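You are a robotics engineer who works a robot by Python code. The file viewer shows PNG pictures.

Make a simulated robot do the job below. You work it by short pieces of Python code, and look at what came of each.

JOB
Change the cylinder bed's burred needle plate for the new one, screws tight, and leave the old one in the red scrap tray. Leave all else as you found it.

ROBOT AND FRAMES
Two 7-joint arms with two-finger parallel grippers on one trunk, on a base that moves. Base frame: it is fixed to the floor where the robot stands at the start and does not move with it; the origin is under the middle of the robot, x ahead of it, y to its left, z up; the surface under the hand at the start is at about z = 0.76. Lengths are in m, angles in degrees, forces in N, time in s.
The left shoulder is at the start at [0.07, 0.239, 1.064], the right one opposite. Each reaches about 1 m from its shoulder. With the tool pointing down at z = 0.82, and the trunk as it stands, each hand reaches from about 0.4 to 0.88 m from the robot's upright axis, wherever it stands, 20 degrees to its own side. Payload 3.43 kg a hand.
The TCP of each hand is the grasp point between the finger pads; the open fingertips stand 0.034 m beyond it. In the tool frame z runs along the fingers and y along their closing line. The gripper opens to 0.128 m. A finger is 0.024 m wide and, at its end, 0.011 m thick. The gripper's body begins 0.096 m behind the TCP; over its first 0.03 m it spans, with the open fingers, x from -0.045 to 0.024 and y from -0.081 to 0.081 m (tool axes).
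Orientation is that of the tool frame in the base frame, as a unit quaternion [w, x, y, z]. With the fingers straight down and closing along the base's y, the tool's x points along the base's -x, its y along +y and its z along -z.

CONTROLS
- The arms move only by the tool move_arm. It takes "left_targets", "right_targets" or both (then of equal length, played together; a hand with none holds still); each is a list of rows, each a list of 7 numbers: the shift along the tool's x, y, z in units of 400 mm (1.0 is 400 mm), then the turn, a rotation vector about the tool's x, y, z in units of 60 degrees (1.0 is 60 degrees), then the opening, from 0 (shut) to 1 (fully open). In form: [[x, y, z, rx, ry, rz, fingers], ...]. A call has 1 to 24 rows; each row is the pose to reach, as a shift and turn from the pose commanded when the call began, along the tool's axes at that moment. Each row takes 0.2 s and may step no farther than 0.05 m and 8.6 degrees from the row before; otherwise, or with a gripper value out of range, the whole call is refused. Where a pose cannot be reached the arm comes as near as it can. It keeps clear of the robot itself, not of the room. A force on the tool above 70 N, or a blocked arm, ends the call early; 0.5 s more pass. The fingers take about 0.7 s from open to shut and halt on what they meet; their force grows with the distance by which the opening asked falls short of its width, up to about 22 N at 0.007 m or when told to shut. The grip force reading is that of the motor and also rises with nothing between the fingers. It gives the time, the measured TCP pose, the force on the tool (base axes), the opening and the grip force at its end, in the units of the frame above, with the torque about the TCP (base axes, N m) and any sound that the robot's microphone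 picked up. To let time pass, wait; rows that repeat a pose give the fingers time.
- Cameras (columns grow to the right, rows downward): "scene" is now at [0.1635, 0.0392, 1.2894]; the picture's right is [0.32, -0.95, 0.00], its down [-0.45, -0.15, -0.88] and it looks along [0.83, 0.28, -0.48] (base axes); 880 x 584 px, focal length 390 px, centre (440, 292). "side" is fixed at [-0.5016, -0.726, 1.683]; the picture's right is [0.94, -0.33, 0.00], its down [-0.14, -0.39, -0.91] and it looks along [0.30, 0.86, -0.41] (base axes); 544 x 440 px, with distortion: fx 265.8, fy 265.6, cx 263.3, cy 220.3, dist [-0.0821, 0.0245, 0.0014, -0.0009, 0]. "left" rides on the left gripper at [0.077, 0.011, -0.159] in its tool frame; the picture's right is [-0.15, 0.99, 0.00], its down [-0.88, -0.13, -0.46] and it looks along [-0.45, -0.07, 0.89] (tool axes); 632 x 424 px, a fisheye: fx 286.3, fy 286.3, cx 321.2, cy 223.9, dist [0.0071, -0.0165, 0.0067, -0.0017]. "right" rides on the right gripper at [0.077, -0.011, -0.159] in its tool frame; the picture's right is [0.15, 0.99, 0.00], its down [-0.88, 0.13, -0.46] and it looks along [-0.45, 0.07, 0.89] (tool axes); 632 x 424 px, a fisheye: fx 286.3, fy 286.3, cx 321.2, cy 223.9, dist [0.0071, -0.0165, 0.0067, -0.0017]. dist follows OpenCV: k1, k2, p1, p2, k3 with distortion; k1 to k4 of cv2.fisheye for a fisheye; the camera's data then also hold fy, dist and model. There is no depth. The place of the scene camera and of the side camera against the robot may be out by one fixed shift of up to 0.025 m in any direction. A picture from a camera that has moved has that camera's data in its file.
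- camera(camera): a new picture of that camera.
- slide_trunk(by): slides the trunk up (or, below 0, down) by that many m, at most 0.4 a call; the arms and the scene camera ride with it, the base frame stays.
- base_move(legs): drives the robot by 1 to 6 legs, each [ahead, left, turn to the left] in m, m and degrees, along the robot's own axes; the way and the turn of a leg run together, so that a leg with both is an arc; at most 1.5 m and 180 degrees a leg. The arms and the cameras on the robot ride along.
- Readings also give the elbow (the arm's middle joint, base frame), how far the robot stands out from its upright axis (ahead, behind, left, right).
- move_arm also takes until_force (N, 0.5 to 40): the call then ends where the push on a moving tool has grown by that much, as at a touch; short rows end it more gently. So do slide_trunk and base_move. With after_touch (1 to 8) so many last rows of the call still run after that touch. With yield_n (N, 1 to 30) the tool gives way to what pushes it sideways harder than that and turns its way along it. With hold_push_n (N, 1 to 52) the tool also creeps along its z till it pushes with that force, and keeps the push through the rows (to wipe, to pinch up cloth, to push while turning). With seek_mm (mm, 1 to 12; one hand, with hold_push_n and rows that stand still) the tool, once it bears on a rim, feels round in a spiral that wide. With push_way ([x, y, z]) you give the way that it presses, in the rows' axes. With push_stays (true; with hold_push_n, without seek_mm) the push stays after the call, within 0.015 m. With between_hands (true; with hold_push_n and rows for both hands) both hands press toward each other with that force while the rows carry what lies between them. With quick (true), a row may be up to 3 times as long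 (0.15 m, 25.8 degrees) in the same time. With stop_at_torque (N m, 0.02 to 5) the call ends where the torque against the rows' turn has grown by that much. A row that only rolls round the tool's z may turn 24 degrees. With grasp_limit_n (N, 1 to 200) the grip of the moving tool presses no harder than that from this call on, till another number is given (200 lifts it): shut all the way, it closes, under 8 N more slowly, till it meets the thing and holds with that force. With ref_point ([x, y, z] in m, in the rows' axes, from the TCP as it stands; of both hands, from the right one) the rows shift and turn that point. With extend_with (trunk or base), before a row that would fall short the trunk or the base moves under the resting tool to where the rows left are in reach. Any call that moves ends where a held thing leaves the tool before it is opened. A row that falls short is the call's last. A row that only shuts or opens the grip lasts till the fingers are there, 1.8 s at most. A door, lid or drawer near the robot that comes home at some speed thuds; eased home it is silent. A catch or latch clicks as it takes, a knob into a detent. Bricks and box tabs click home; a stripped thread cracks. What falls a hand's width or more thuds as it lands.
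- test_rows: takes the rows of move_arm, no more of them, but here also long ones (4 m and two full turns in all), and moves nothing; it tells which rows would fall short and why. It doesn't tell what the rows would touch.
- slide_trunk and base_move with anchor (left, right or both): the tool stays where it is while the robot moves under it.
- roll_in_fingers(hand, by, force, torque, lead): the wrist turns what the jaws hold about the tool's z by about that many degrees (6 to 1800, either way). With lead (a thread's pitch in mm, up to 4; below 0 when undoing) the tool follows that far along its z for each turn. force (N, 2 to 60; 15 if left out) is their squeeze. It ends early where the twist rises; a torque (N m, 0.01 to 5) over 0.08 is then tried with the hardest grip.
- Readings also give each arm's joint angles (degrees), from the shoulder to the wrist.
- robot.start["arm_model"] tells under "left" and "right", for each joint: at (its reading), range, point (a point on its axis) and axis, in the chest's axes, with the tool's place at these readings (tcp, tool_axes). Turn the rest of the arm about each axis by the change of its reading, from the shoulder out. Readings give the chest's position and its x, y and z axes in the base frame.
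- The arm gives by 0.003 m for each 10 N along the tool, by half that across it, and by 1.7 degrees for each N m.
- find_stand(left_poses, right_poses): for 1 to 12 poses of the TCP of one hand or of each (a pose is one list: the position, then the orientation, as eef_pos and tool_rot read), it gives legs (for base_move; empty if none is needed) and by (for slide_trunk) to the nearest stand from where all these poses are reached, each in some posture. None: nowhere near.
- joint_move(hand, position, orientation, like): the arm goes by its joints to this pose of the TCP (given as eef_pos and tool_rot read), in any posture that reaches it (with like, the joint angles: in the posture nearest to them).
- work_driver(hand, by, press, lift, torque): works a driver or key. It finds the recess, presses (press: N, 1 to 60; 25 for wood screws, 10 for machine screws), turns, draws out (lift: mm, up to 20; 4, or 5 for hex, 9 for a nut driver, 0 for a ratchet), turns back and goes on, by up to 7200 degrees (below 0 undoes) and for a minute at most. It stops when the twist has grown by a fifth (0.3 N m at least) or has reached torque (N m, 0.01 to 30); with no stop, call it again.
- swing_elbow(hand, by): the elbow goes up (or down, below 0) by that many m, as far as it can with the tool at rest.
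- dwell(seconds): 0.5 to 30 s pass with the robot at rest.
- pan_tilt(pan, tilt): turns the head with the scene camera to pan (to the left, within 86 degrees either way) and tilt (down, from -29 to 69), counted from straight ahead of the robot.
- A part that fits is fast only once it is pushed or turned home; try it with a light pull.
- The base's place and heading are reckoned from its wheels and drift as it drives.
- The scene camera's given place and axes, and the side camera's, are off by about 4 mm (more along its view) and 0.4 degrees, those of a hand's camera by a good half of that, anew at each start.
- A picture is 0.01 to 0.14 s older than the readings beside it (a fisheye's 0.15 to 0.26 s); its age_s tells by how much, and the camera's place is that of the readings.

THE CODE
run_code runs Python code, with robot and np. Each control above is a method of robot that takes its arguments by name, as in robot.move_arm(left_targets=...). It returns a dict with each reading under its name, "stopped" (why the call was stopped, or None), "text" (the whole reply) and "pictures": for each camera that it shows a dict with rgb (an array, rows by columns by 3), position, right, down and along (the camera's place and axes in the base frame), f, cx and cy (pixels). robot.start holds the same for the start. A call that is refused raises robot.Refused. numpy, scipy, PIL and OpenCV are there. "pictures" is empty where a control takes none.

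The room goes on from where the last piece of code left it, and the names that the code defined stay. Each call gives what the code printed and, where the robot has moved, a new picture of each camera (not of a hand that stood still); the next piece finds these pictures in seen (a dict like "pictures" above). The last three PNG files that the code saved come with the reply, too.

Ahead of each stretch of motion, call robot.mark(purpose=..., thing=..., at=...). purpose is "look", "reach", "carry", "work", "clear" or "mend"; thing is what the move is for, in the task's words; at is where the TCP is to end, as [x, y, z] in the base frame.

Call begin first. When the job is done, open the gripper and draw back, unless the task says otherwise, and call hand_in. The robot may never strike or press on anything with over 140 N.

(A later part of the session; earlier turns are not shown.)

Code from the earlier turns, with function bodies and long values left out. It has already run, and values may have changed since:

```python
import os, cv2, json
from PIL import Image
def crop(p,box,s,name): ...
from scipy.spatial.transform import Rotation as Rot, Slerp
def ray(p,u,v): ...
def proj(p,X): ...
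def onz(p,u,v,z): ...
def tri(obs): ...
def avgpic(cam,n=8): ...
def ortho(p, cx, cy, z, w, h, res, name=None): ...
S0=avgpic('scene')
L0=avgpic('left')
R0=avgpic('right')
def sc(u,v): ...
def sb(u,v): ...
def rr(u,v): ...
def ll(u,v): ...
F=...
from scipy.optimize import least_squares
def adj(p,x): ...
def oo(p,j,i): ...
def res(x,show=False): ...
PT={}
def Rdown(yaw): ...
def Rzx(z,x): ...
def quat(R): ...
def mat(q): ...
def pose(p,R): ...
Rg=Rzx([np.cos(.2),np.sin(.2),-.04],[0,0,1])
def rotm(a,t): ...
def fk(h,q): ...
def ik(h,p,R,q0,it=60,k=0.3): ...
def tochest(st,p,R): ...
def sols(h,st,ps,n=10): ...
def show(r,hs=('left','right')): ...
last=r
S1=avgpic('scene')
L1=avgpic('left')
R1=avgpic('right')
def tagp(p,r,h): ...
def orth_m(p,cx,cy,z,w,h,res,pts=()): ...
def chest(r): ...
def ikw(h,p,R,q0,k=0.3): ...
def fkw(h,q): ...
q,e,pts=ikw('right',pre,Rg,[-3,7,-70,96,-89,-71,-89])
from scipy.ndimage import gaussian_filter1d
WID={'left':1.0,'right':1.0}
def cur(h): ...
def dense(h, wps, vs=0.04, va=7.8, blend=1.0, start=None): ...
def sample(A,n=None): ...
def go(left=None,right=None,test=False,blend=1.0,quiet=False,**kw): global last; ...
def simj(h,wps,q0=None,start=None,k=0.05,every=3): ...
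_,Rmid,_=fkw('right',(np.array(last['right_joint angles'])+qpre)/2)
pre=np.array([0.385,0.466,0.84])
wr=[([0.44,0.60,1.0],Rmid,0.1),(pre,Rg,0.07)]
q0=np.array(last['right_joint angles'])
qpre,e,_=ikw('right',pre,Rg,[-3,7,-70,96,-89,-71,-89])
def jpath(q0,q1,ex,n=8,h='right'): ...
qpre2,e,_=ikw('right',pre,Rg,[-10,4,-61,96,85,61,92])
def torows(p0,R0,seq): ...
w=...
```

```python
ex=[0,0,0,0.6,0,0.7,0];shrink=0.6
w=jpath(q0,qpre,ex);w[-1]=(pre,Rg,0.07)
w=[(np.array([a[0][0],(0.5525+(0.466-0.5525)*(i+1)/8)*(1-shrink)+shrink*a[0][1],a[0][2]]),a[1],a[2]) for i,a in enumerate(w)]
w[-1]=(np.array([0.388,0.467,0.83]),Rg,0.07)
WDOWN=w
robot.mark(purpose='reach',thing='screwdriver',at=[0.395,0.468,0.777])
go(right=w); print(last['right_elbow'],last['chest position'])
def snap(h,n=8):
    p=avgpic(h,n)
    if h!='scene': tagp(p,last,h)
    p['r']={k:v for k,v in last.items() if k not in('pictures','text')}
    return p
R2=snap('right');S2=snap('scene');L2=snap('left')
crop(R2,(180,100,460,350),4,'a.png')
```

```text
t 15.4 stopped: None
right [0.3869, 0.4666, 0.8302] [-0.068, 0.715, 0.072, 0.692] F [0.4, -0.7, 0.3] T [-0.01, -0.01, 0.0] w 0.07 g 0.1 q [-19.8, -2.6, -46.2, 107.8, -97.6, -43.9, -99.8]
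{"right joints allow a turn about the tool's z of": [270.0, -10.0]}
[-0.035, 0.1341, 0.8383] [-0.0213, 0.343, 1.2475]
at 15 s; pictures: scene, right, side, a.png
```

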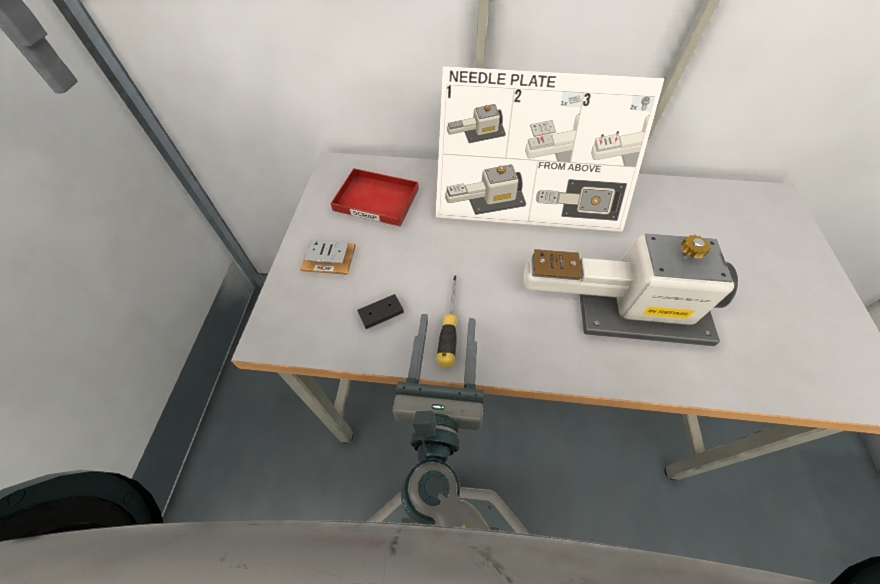

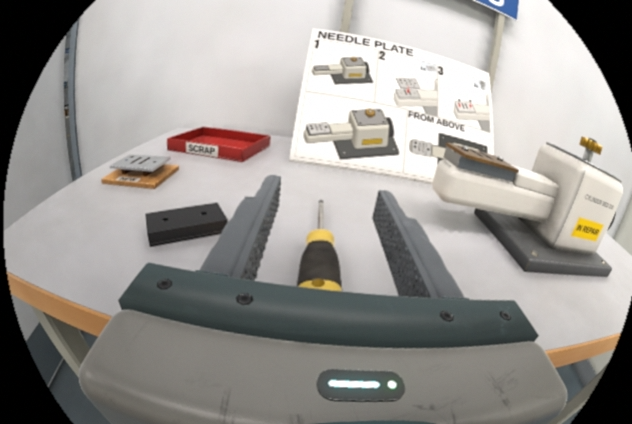

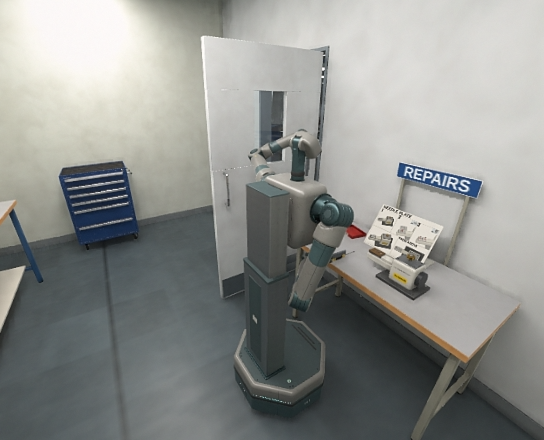

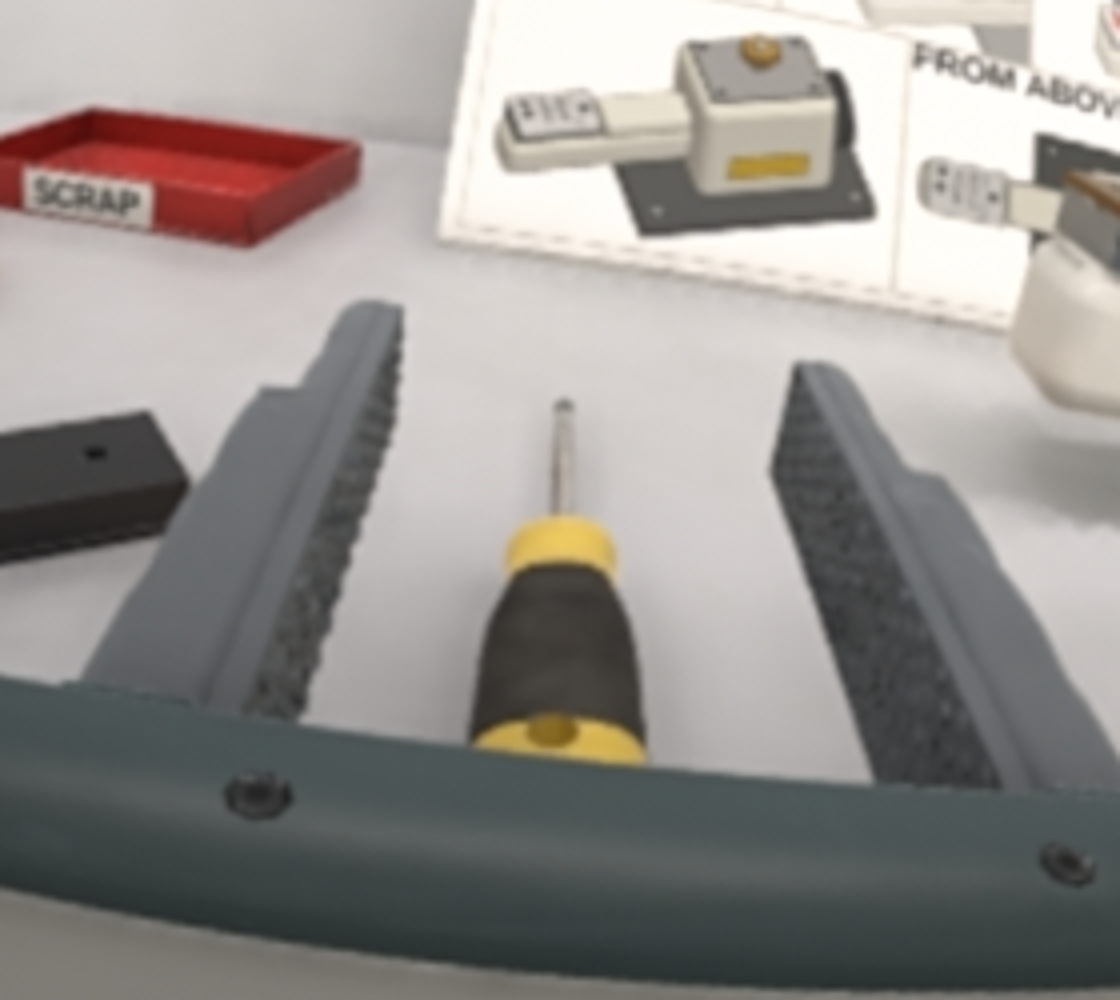

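```python
crop(R2,(425,125,545,215),9,'a.png')
crop(R2,(95,140,235,255),8,'b.png')
def tiles(items,name,half=10,s=9,cols=6):
    ims=[]
    for lab,p,uv in items:
        u,v=uv;M=np.array([[s,0,(half-u)*s],[0,s,(half-v)*s]],float)
        im=cv2.warpAffine(p['rgb'],M,(2*half*s,2*half*s),flags=cv2.INTER_CUBIC)
        cv2.drawMarker(im,(half*s,half*s),(0,255,0),cv2.MARKER_CROSS,9,1)
        cv2.putText(im,lab,(2,12),cv2.FONT_HERSHEY_SIMPLEX,.45,(255,0,0),1);im[-1]=0;im[:,-1]=0;ims.append(im)
    while len(ims)%cols: ims.append(ims[0]*0)
    Image.fromarray(np.vstack([np.hstack(ims[i:i+cols]) for i in range(0,len(ims),cols)])).save(name)
def blob(p,uv,sig=1.3,rad=4,sign=-1,ch=None):
    g=p['rgb'].astype(np.float32); g=g.mean(2) if ch is None else g@np.array(ch,np.float32)
    s=8;half=int(rad+4*sig+3);u,v=uv
    im=cv2.warpAffine(g,np.array([[s,0,(half-u)*s],[0,s,(half-v)*s]],float),(2*half*s,2*half*s),flags=cv2.INTER_CUBIC)
    d=sign*(cv2.GaussianBlur(im,(0,0),sig*s*.8)-cv2.GaussianBlur(im,(0,0),sig*s*1.25))
    J,I=np.meshgrid(np.arange(2*half*s),np.arange(2*half*s));d[np.hypot(J-half*s,I-half*s)>rad*s]=-1e9
    i,j=np.unravel_index(d.argmax(),d.shape);return np.array([u+j/s-half,v+i/s-half])
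IM=dict(S0=S0,L0=L0,R0=R0,S1=S1,L1=L1,R1=R1,R2=R2,S2=S2)
for n in('S0','S1','S2'):IM[n]['h']='scene'
OB={}
nm={id(S0):'S0',id(L0):'L0',id(R0):'R0'}
for k,v in F.items():
    for p,a,b in v: OB[k,nm[id(p)]]=np.array([a,b])
def o1(p,j,i): return proj(p,np.array([0.5-(i-340)*.0005,0.5-(j-720)*.0005,0.78]))
for k,ji in dict(tip=(740,199),hanghole=(799,548),h1=(536,413),h2=(479,470),nA=(232,226),nB=(124,248),ntri=(117,214),sB=(1067,15),b1=(1312,252)).items(): OB[k,'S1']=o1(S1,*ji)
OB['sA','S1']=np.array([572.5,263.5])
for k,ji in dict(tip=(708,240),hanghole=(814,596),h1=(525,456),h2=(470,515),nB=(133,300),ntri=(126,268),sB=(1250,120),b1=(1299,303)).items(): OB[k,'L1']=o1(L1,*ji)
for k,ji in dict(tip=(714,226),h1=(520,451),h2=(464,507),nA=(225,283),nB=(118,305),ntri=(111,273),sB=(1085,227),sA=(1211,202),b1=(1281,301)).items(): OB[k,'R1']=o1(R1,*ji)
for k,ji in dict(hanghole=(552,729),h1=(96,453),card=(438,239),tray=(252,247)).items(): OB[k,'R2']=np.array([180+ji[0]/4-.5,100+ji[1]/4-.5])
OB['h2','R2']=np.array([169,217.]);OB['b1','R2']=np.array([534,254.]);OB['b2','R2']=np.array([602,259.])
for (k,n),uv in list(OB.items()):
    if k in('h1','h2','nA','nB','ntri','t1','t2','t3','t4'): OB[k,n]=blob(IM[n],uv,1.2,2)
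    if k in('sA','sB'): OB[k,n]=blob(IM[n],uv,2,2,1,[-.7,0,1])
tiles([(k+' '+n,IM[n],uv) for (k,n),uv in sorted(OB.items()) if k[0] in 'hsb' or k in('nA','nB','tip')],'c.png',8,9,9)
```

```text
at 15 s; pictures: a.png, b.png, c.png
```

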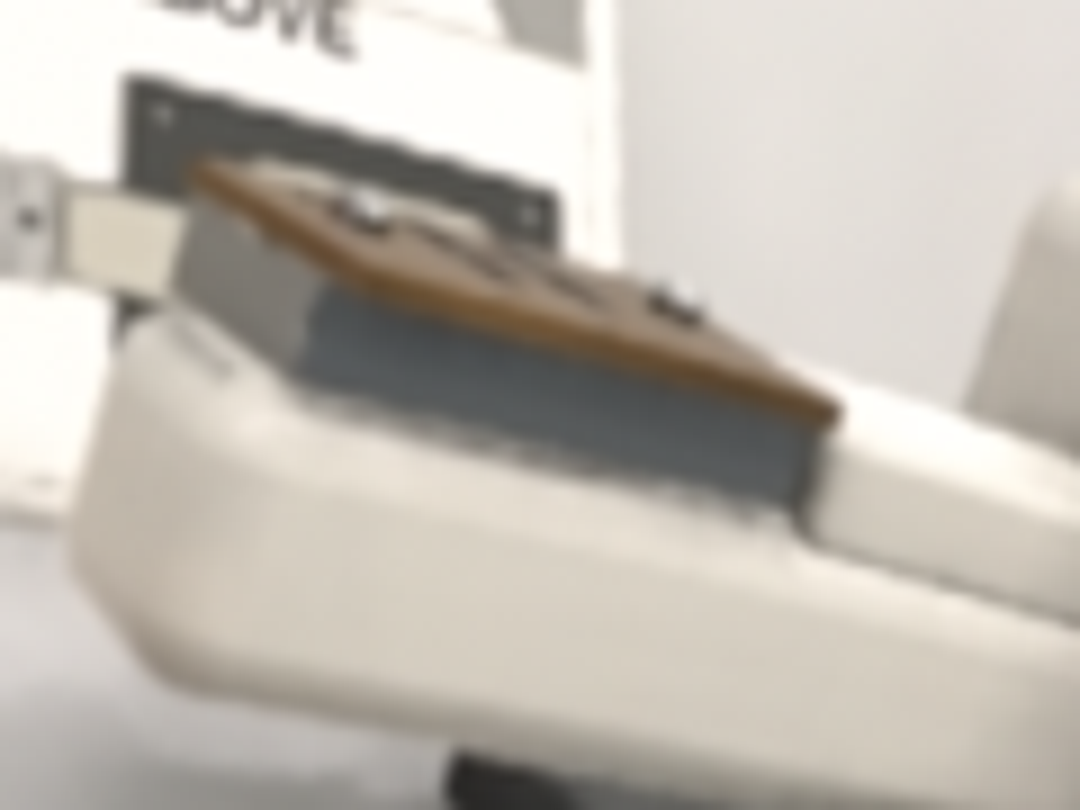

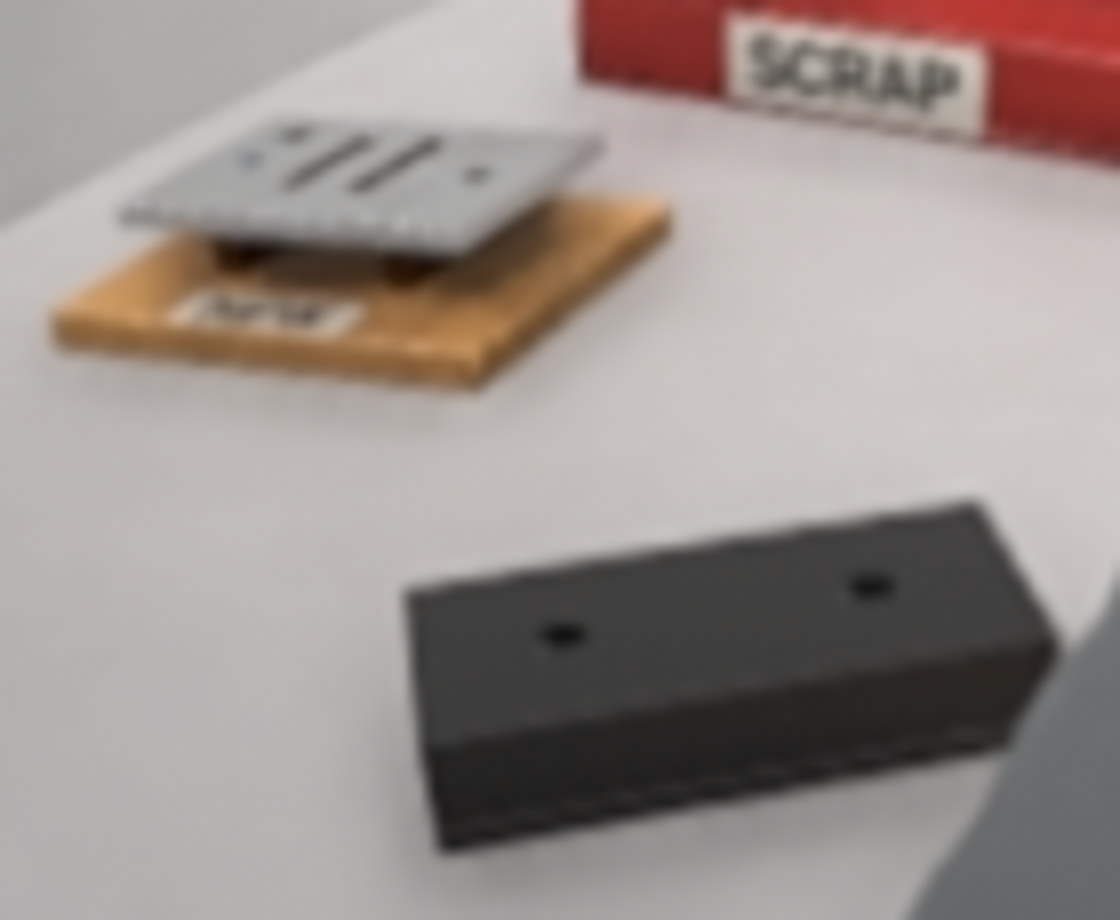

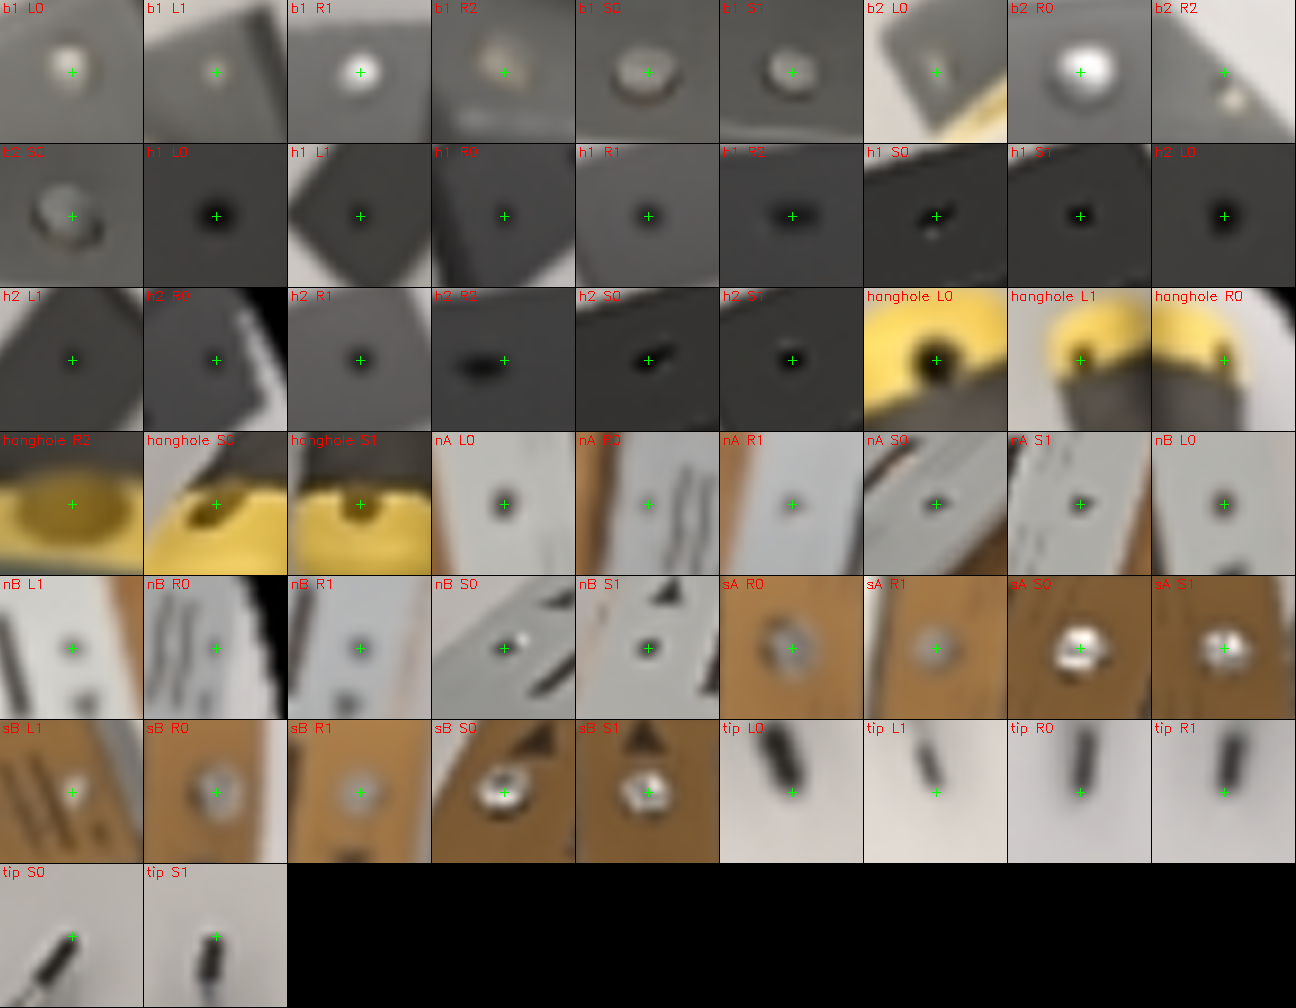

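```python
def ca(x0,y0,s,j,i): return np.array([x0+(j+.5)/s-.5,y0+(i+.5)/s-.5])
OB['h2','R2']=ca(95,140,8,561,634);OB['b2','R2']=np.array([603,262.]);OB['b1','R2']=np.array([534,253.3])
OB['nA','R2']=ca(95,140,8,477,174);OB['nB','R2']=ca(95,140,8,251,160);OB['ntri','R2']=ca(95,140,8,292,134)
for k,ji in dict(sA=(680,298),sB=(364,206),p1=(375,275),p2=(843,402),p4=(192,158)).items(): OB[k,'R2']=ca(425,125,9,*ji)
OB['tip','R2']=ca(180,100,4,565,402)
for k in[k for k in OB if k[0]=='neck']: del OB[k]
FOB=[('R2',[0.012,-0.035,0.034],ca(180,100,4,403,305)),('R2',[0.012,0.035,0.034],ca(180,100,4,797,364)),('R2',[-0.012,0.035,0.034],ca(180,100,4,771,470))]
CAL={'left':np.zeros(6),'right':np.zeros(6),'scene':np.zeros(9),'odo':np.zeros(3)}
def cal(p,C=None):
    C=C or CAL;h=p['h'];x=C[h];M=np.array([p['right'],p['down'],p['along']]).T
    U,_,Vt=np.linalg.svd(M);M=U@Vt
    pos=p['position']+M@x[:3];M=M@Rot.from_rotvec(x[3:6]).as_matrix()
    old=any(p is a for a in(S0,L0,R0))
    if h=='scene': pos=pos+Rot.from_euler('z',0 if old else 12.3,degrees=True).apply(x[6:9])
    if old:
        o=C['odo'];Rz=Rot.from_euler('z',o[2]).as_matrix();pos=Rz@pos+[o[0],o[1],0];M=Rz@M
    q=dict(p);q['position']=pos;q['right'],q['down'],q['along']=M.T;return q
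SIG={}
EXTRA=lambda X:[]
def bundle(pr=True):
    global CAL
    ks=sorted({k for k,n in OB if sum(1 for a,b in OB if a==k)>1})
    X0=np.array([tri([(cal(IM[n]),*uv) for (a,n),uv in OB.items() if a==k])[0] for k in ks])
    byim={n:[(ks.index(k),uv,SIG.get((k,n),0.3 if k in('h1','h2','nA','nB','t1','t2','t3','t4') else 0.6)) for (k,m),uv in OB.items() if m==n and k in ks] for n in IM}
    def un(x): return {'left':x[:6],'right':x[6:12],'scene':x[12:21],'odo':x[21:24]},x[24:].reshape(-1,3)
    def f(x,det=False):
        C,X=un(x);out=[];cams={n:cal(IM[n],C) for n in IM}
        for n,l in byim.items():
            if not l: continue
            e=np.atleast_2d(proj(cams[n],X[[a[0] for a in l]]))-np.array([a[1] for a in l]);out+=list((e/np.array([a[2] for a in l])[:,None]).ravel())
            if det: print(n,'rms',np.sqrt((e**2).mean()).round(2),[(ks[a[0]],b.round(1)) for a,b in zip(l,e) if np.abs(b).max()>1])
        for n,t,uv in FOB:
            e=proj(cams[n],IM[n]['tcp']+IM[n]['R']@t)-uv;out+=[e[0]/.5,e[1]/.8]
            if det: print('finger',n,e)
        for h in('left','right'): out+=list(C[h][:3]/0.0015)+list(C[h][3:]/np.radians(.2))
        out+=list(C['scene'][:3]/.003)+list(C['scene'][3:6]/np.radians(.35))+list(C['scene'][6:]/.015)+list(C['odo']/[.01,.01,.02])
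        return np.array(out+EXTRA(dict(zip(ks,X))))
    s=least_squares(f,np.r_[CAL['left'],CAL['right'],CAL['scene'],CAL['odo'],X0.ravel()],x_scale=0.001,loss='soft_l1',f_scale=2)
    CAL,X=un(s.x);PT.update(zip(ks,X));sd=np.sqrt(np.diag(np.linalg.inv(s.jac.T@s.jac)))[24:].reshape(-1,3)
    if pr:
        f(s.x,True);print(CAL)
        for k,a,b in zip(ks,X,sd):print(k,a,(b*1000).round(1))
bundle()
for n,t,uv in FOB: print(proj(IM[n],IM[n]['tcp']+IM[n]['R']@t)-uv)
```

```text
S0 rms 0.26 []
L0 rms 0.23 []
R0 rms 0.27 []
S1 rms 0.15 []
L1 rms 0.32 []
R1 rms 0.25 []
R2 rms 0.22 []
finger R2 [ 1.2094 -0.9338]
finger R2 [-0.7546 -2.305 ]
finger R2 [-1.1824  0.5884]
{'left': array([-0.0008,  0.0004,  0.0045,  0.0004,  0.0014, -0.0026]), 'right': array([-0.0042, -0.0015, -0.0013, -0.0024, -0.0035,  0.0044]), 'scene': array([-0.0001,  0.002 , -0.0009, -0.0084, -0.0032,  0.0032, -0.0051,  0.008 , -0.0095]), 'odo': array([-0.0024,  0.0056, -0.0047])}
b1 [0.5207 0.2145 0.7779] [1.  0.9 1. ]
b2 [0.5597 0.0189 0.7775] [1.2 1.2 1.1]
card [0.7033 0.5863 0.7621] [1.5 1.  1.3]
h1 [0.4453 0.5967 0.774 ] [0.8 0.5 0.8]
h2 [0.4168 0.6247 0.7746] [0.9 0.5 0.8]
hanghole [0.372  0.4649 0.7901] [1.  0.5 0.9]
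nA [0.532  0.7423 0.7825] [0.9 0.7 0.9]
nB [0.521  0.7953 0.7824] [0.9 0.7 0.9]
ntri [0.5367 0.7984 0.7823] [1.  1.  1.1]
p1 [0.5305 0.3482 0.8653] [1.1 0.7 0.9]
p2 [0.5466 0.2709 0.8655] [1.1 0.8 1. ]
p3 [0.6002 0.2822 0.8649] [1.2 1.1 1.6]
p4 [0.5842 0.36   0.8659] [1.1 0.7 0.9]
sA [0.5709 0.2891 0.8691] [0.9 0.6 0.9]
sB [0.5603 0.3416 0.869 ] [0.9 0.6 0.9]
t1 [0.5627 0.1598 0.9105] [1.  0.8 0.9]
t2 [0.6286 0.1739 0.9101] [1.  0.8 0.9]
t3 [0.6462 0.0807 0.9102] [1.1 1.  1.1]
t4 [0.5818 0.065  0.9107] [1.1 1.  1. ]
tip [0.5579 0.4978 0.7631] [1.  0.5 1.1]
tray [0.6563 0.655  0.7585] [1.6 1.3 1.4]
[-5.655  -2.6754]
[-7.0001 -3.6849]
[-7.3683 -0.5071]
at 15 s; pictures: none, as the robot has not moved
```

```python
c2=cal(R2)
a=onz(c2,*ca(180,100,4,560,745),0.7735);b=onz(c2,*ca(180,100,4,561,555),0.770);print(a,b,PT['tip'])
def axisview(p,A,d,s0=-0.03,s1=0.21,hw=0.025,res=0.0002):
    n=np.cross(d,p['position']-A);n/=np.linalg.norm(n)
    S,T=np.meshgrid(np.arange(s0,s1,res),np.arange(-hw,hw,res))
    uv=proj(p,A+S.reshape(-1,1)*d+T.reshape(-1,1)*n).astype(np.float32)
    im=cv2.remap(p['rgb'],uv[:,0].reshape(S.shape),uv[:,1].reshape(S.shape),cv2.INTER_CUBIC);im[len(im)//2,::4]=[0,255,0];print(n);return im
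d=PT['tip']-a;d/=np.linalg.norm(d);A=a+d*((PT['hanghole']-a)@d);print(A,d,np.degrees(np.arctan2(d[1],d[0])))
Image.fromarray(np.vstack([axisview(cal(p),A,d) for p in(L0,R0,S0,L1,S1)])).save('a.png')
```

```text
[0.3877 0.4645 0.7735] [0.4569 0.4786 0.77  ] [0.5579 0.4978 0.7631]
[0.3718 0.4614 0.7745] [ 0.9797  0.1912 -0.06  ] 11.045194458383428
[ 0.197  -0.974   0.1117]
[ 0.0957 -0.7092 -0.6985]
[ 0.1187 -0.7948 -0.5951]
[ 0.1872 -0.7665  0.6143]
[ 0.1893 -0.9812 -0.0363]
at 15 s; pictures: a.png
```

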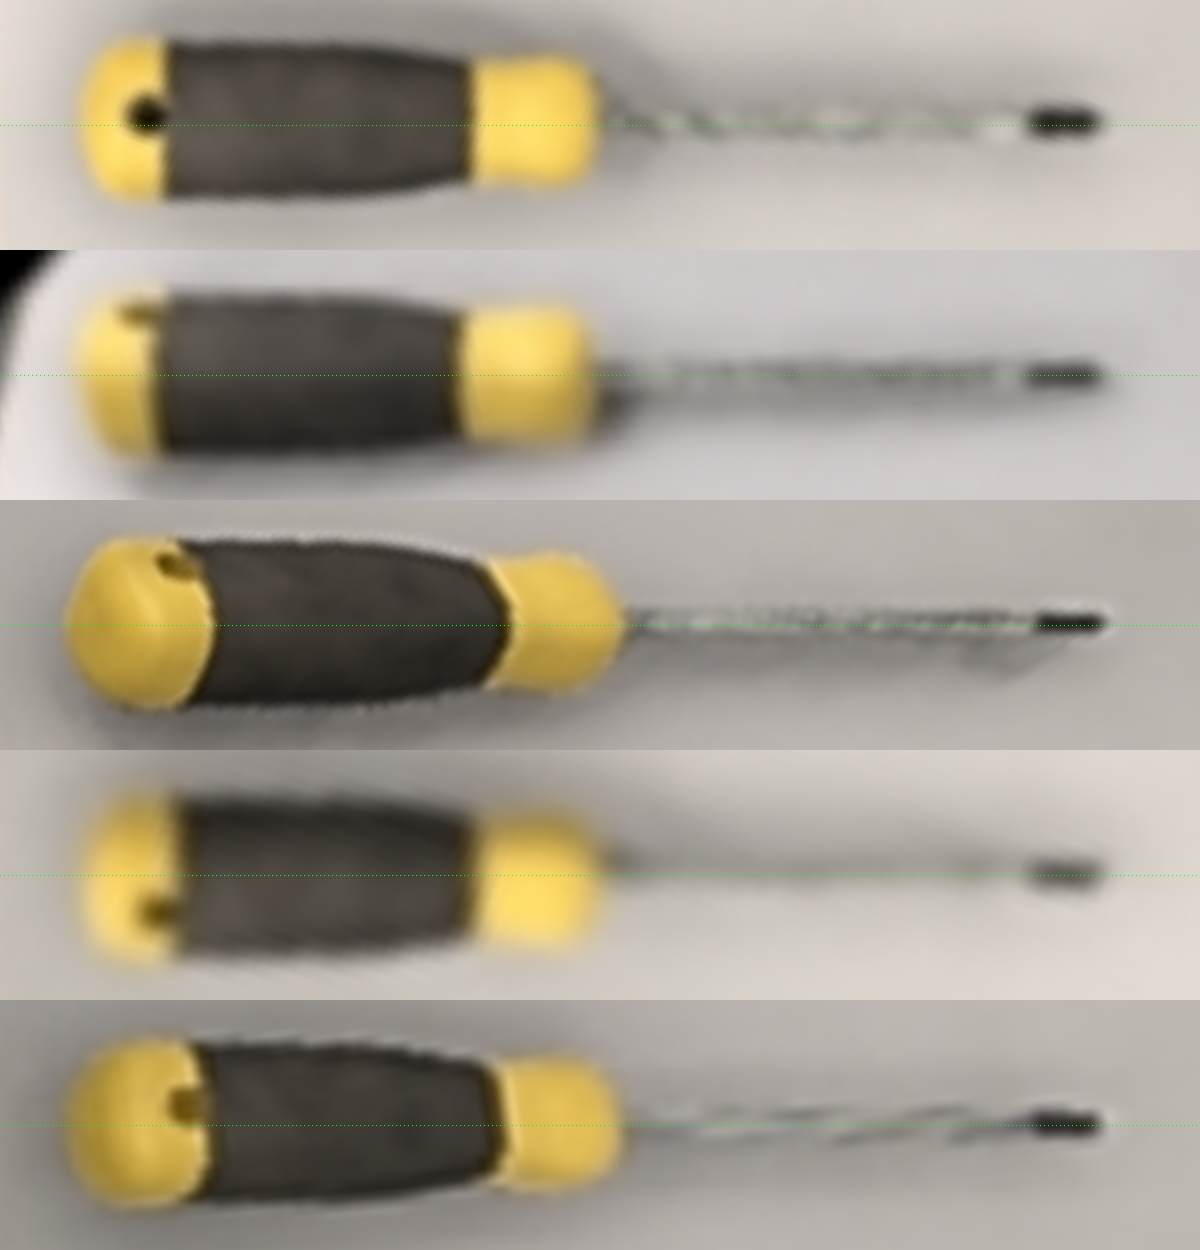

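```python
G=A+d*0.02+np.array([-0.0001,0.0005,0.0012]);TIP0=PT['tip']+[0,0.0003,0]
Rg=Rzx(TIP0-G,[0,0,1])
robot.mark(purpose='reach',thing='screwdriver',at=list(G))
go(right=[(G+[0,0,0.008],Rg,0.05,0.02)],blend=0.5)
go(right=[(G,Rg,0.05,0.004)],blend=0,until_force=3);print(G,quat(Rg))
```

```text
t 16.7 stopped: None
right [0.3891, 0.4641, 0.7827] [-0.066, 0.73, 0.067, 0.678] F [0.0, -0.2, -0.7] T [0.0, 0.02, -0.03] w 0.0501 g 0.1 q [-18.4, -2.1, -45.7, 101.2, -99.2, -45.5, -92.9]
{"right joints allow a turn about the tool's z of": [260.0, -30.0]}
t 17.7 stopped: None
right [0.3923, 0.4669, 0.7745] [-0.063, 0.727, 0.07, 0.68] F [0.3, 0.2, 0.3] T [-0.03, -0.03, -0.04] w 0.0501 g 0.0 q [-17.4, -1.9, -45.9, 99.1, -100.5, -46.1, -90.9]
{"right joints allow a turn about the tool's z of": [260.0, -40.0]}
[0.3913 0.4658 0.7745] [-0.06530096765598031, 0.7270558353518686, 0.06983116625302287, 0.6798891116378699]
at 18 s; pictures: scene, right, side
```

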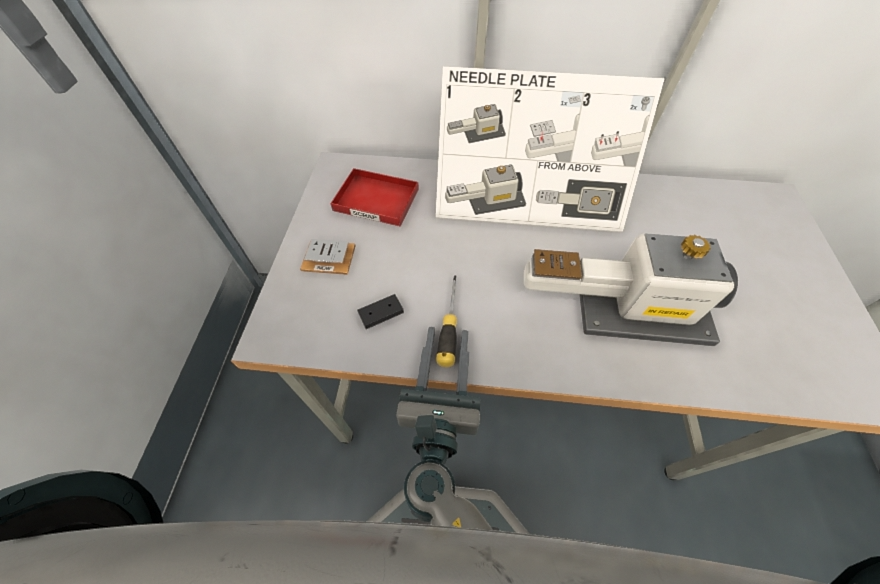

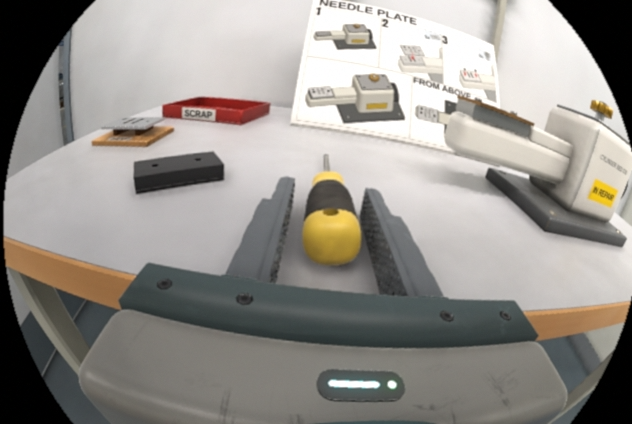

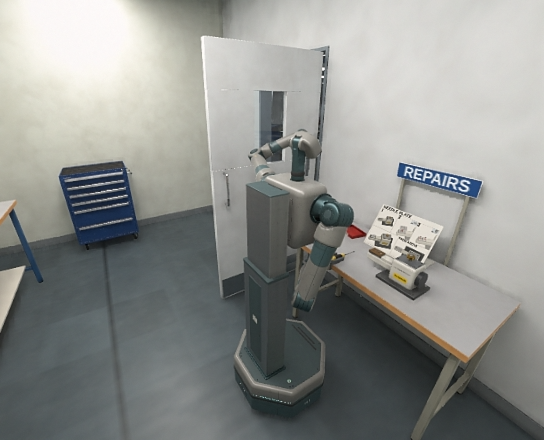

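```python
R3=snap('right');IM['R3']=R3
def camM(p):
    U,_,Vt=np.linalg.svd(np.array([p['right'],p['down'],p['along']]).T);return U@Vt
for p in(R0,R1,R2,R3,L0,L1,L2): print(p['R'].T@(p['position']-p['tcp']),Rot.from_matrix(p['R'].T@camM(p)).as_rotvec())
c3=cal(R3)
im=np.array(Image.fromarray(R3['rgb']).crop((250,130,410,290)).resize((960,960),Image.BICUBIC))
for s_ in np.arange(-0.03,0.171,0.01):
    uv=proj(c3,R3['tcp']+R3['R']@[0,0,s_]);cv2.circle(im,tuple(int(x) for x in((uv-[250,130]+.5)*6)),2,(0,255,0),-1)
for k in('tip','hanghole'):
    uv=proj(c3,PT[k]);cv2.circle(im,tuple(int(x) for x in((uv-[250,130]+.5)*6)),3,(255,0,0),-1)
Image.fromarray(im).save('a.png')
crop(R3,(435,80,555,160),9,'b.png')
tiles([(k,R3,proj(c3,PT[k])) for k in('h1','h2','nA','sA','sB','p1','p2','b1','card','tray')],'c.png',10,9,5)
```

```text
[ 0.0758 -0.0118 -0.1582] [-0.3934 -0.335   1.3938]
[ 0.0767 -0.0102 -0.1576] [-0.3899 -0.3371  1.396 ]
[ 0.0749 -0.0109 -0.1585] [-0.3898 -0.3387  1.3946]
[ 0.075  -0.0111 -0.1592] [-0.3844 -0.3363  1.3962]
[ 0.0785  0.0116 -0.1585] [-0.3513 -0.4054  1.6826]
[ 0.0758  0.0119 -0.1602] [-0.3482 -0.4063  1.6805]
[ 0.0758  0.0119 -0.1602] [-0.3478 -0.4061  1.6804]
at 18 s; pictures: a.png, b.png, c.png
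```

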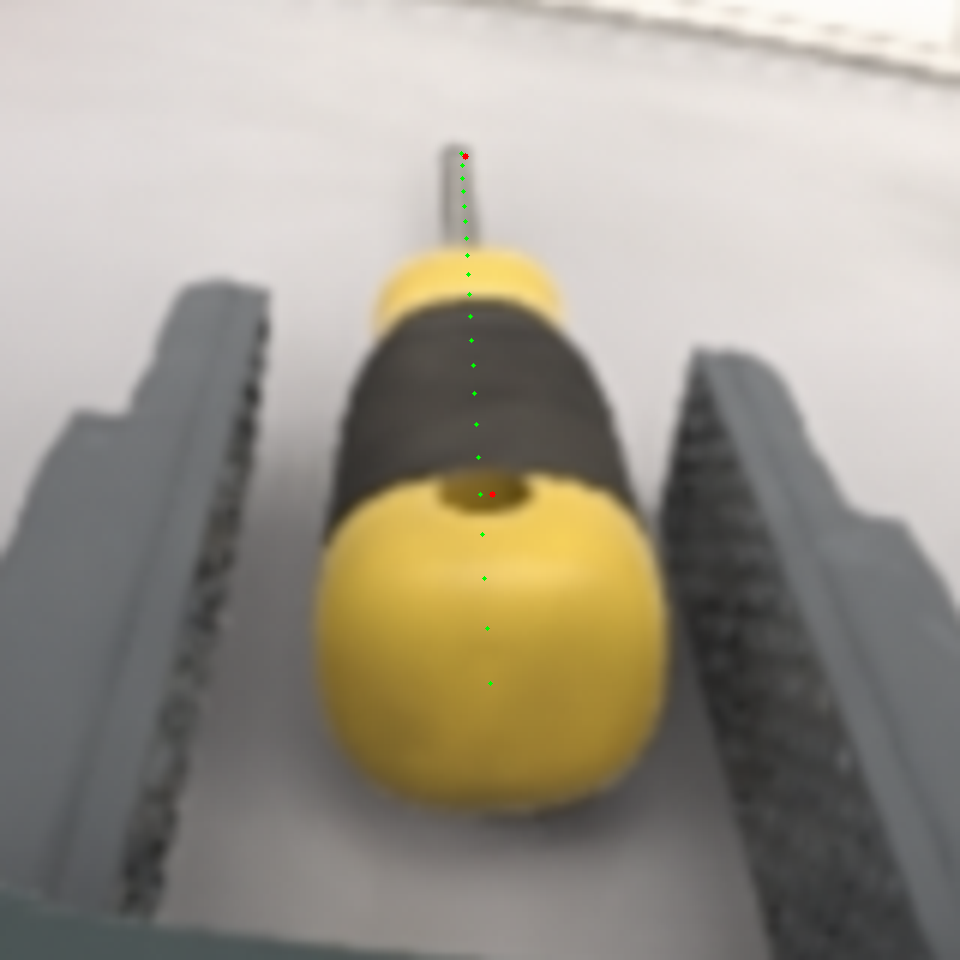

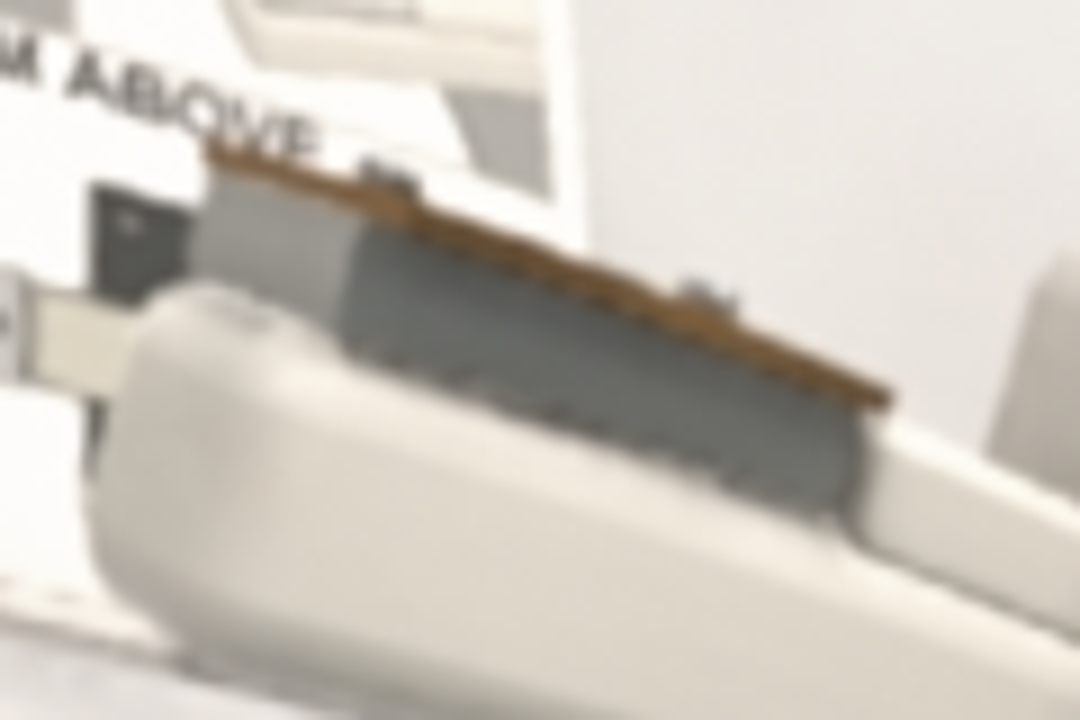

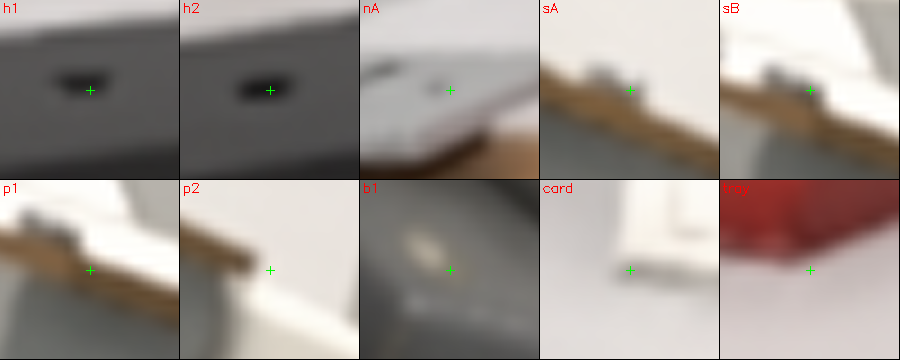

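```python
CMD={h:(np.array(last[h+'_eef_pos']),mat(last[h+'_tool_rot'])) for h in('left','right')}
TC={'right':(np.array([0.0765,-0.011,-0.1588]),Rot.from_rotvec([-0.3894,-0.3368,1.3952]).as_matrix()),'left':(np.array([0.077,0.0113,-0.159]),Rot.from_rotvec([-0.3498,-0.4058,1.6815]).as_matrix())}
def meas(h): return np.array(last[h+'_eef_pos']),mat(last[h+'_tool_rot'])
def cur(h): return CMD[h]
def mix(a,b,k): return a[0]+(b[0]-a[0])*k, a[1]@Rot.from_rotvec(k*Rot.from_matrix(a[1].T@b[1]).as_rotvec()).as_matrix()
LOG=[]
def upd(h,pred,k=0.3):
    m=meas(h);print('  meas-cmd',h,((m[0]-pred[0])*1000).round(1),np.degrees(Rot.from_matrix(m[1]@pred[1].T).as_rotvec()).round(2))
    CMD[h]=mix(pred,m,1 if last['stopped'] else k)
def send(SQ,k=0.3,quiet=False,**kw):
    global last
    base={h:cur(h) for h in SQ};n=len(list(SQ.values())[0])
    for i in range(0,n,24):
        r=robot.move_arm(**{h+'_targets':torows(*base[h],SQ[h][i:i+24]) for h in SQ},**kw);last=r
        for h in SQ: e=SQ[h][i:i+24][-1];base[h]=e[:2];WID[h]=e[2]
        if r['stopped']:break
    if not quiet: show(r,list(SQ))
    for h in SQ: upd(h,base[h],k)
    return r
def go(left=None,right=None,test=False,blend=1.0,**kw):
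    D={h:dense(h,w,blend=blend) for h,w in(('left',left),('right',right)) if w}
    n=max(int(np.ceil((len(A)-1)/20)) for A in D.values())
    if test:
        r=robot.test_rows(**{h+'_targets':torows(*cur(h),sample(A,min(n,24))) for h,A in D.items()});print(n,'rows:',r['text']);return 'every row' in r['text']
    return send({h:sample(A,n) for h,A in D.items()},**kw)
def grip(h,w,**kw): return send({h:[(*cur(h),w/0.128)]},**kw)
grip('right',0)
GD=cur('right');R4=snap('right')
robot.mark(purpose='carry',thing='screwdriver',at=[0.571,0.289,1.05])
if 0.025<last['right_width']<0.036:
    go(right=[(GD[0]+[0,0,0.06],None,0,0.03)],blend=0.5)
    R5=snap('right')
    Image.fromarray(np.hstack([cv2.resize(p['rgb'][130:290,280:380],None,fx=5,fy=5,interpolation=cv2.INTER_CUBIC) for p in(R3,R4,R5)])).save('a.png')
```

```text
t 18.6 stopped: None
right [0.3921, 0.467, 0.7746] [-0.065, 0.727, 0.073, 0.68] F [0.5, 0.7, -0.2] T [0.02, 0.03, -0.02] w 0.0331 g 22.2 q [-17.5, -1.9, -45.9, 99.3, -100.1, -45.7, -91.4]
{'left_mean force': [-0.13, -0.1, -0.07], 'right_mean force': [0.42, -0.27, -0.09], "right joints allow a turn about the tool's z of": [260.0, -40.0]}
  meas-cmd right [-0.2  0.1  0.1] [-0.07 -0.01  0.41]
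t 20.0 stopped: None
right [0.3912, 0.4668, 0.8352] [-0.066, 0.726, 0.074, 0.68] F [-0.5, 0.9, -0.3] T [-0.02, 0.05, 0.01] w 0.0331 g 22.3 q [-19.2, -2.9, -46.4, 109.3, -92.7, -44.6, -104.8]
{"right joints allow a turn about the tool's z of": [270.0, -30.0]}
  meas-cmd right [-1.  -0.1  0.7] [-0.03 -0.08  0.45]
at 20 s; pictures: scene, right, side, a.png
```

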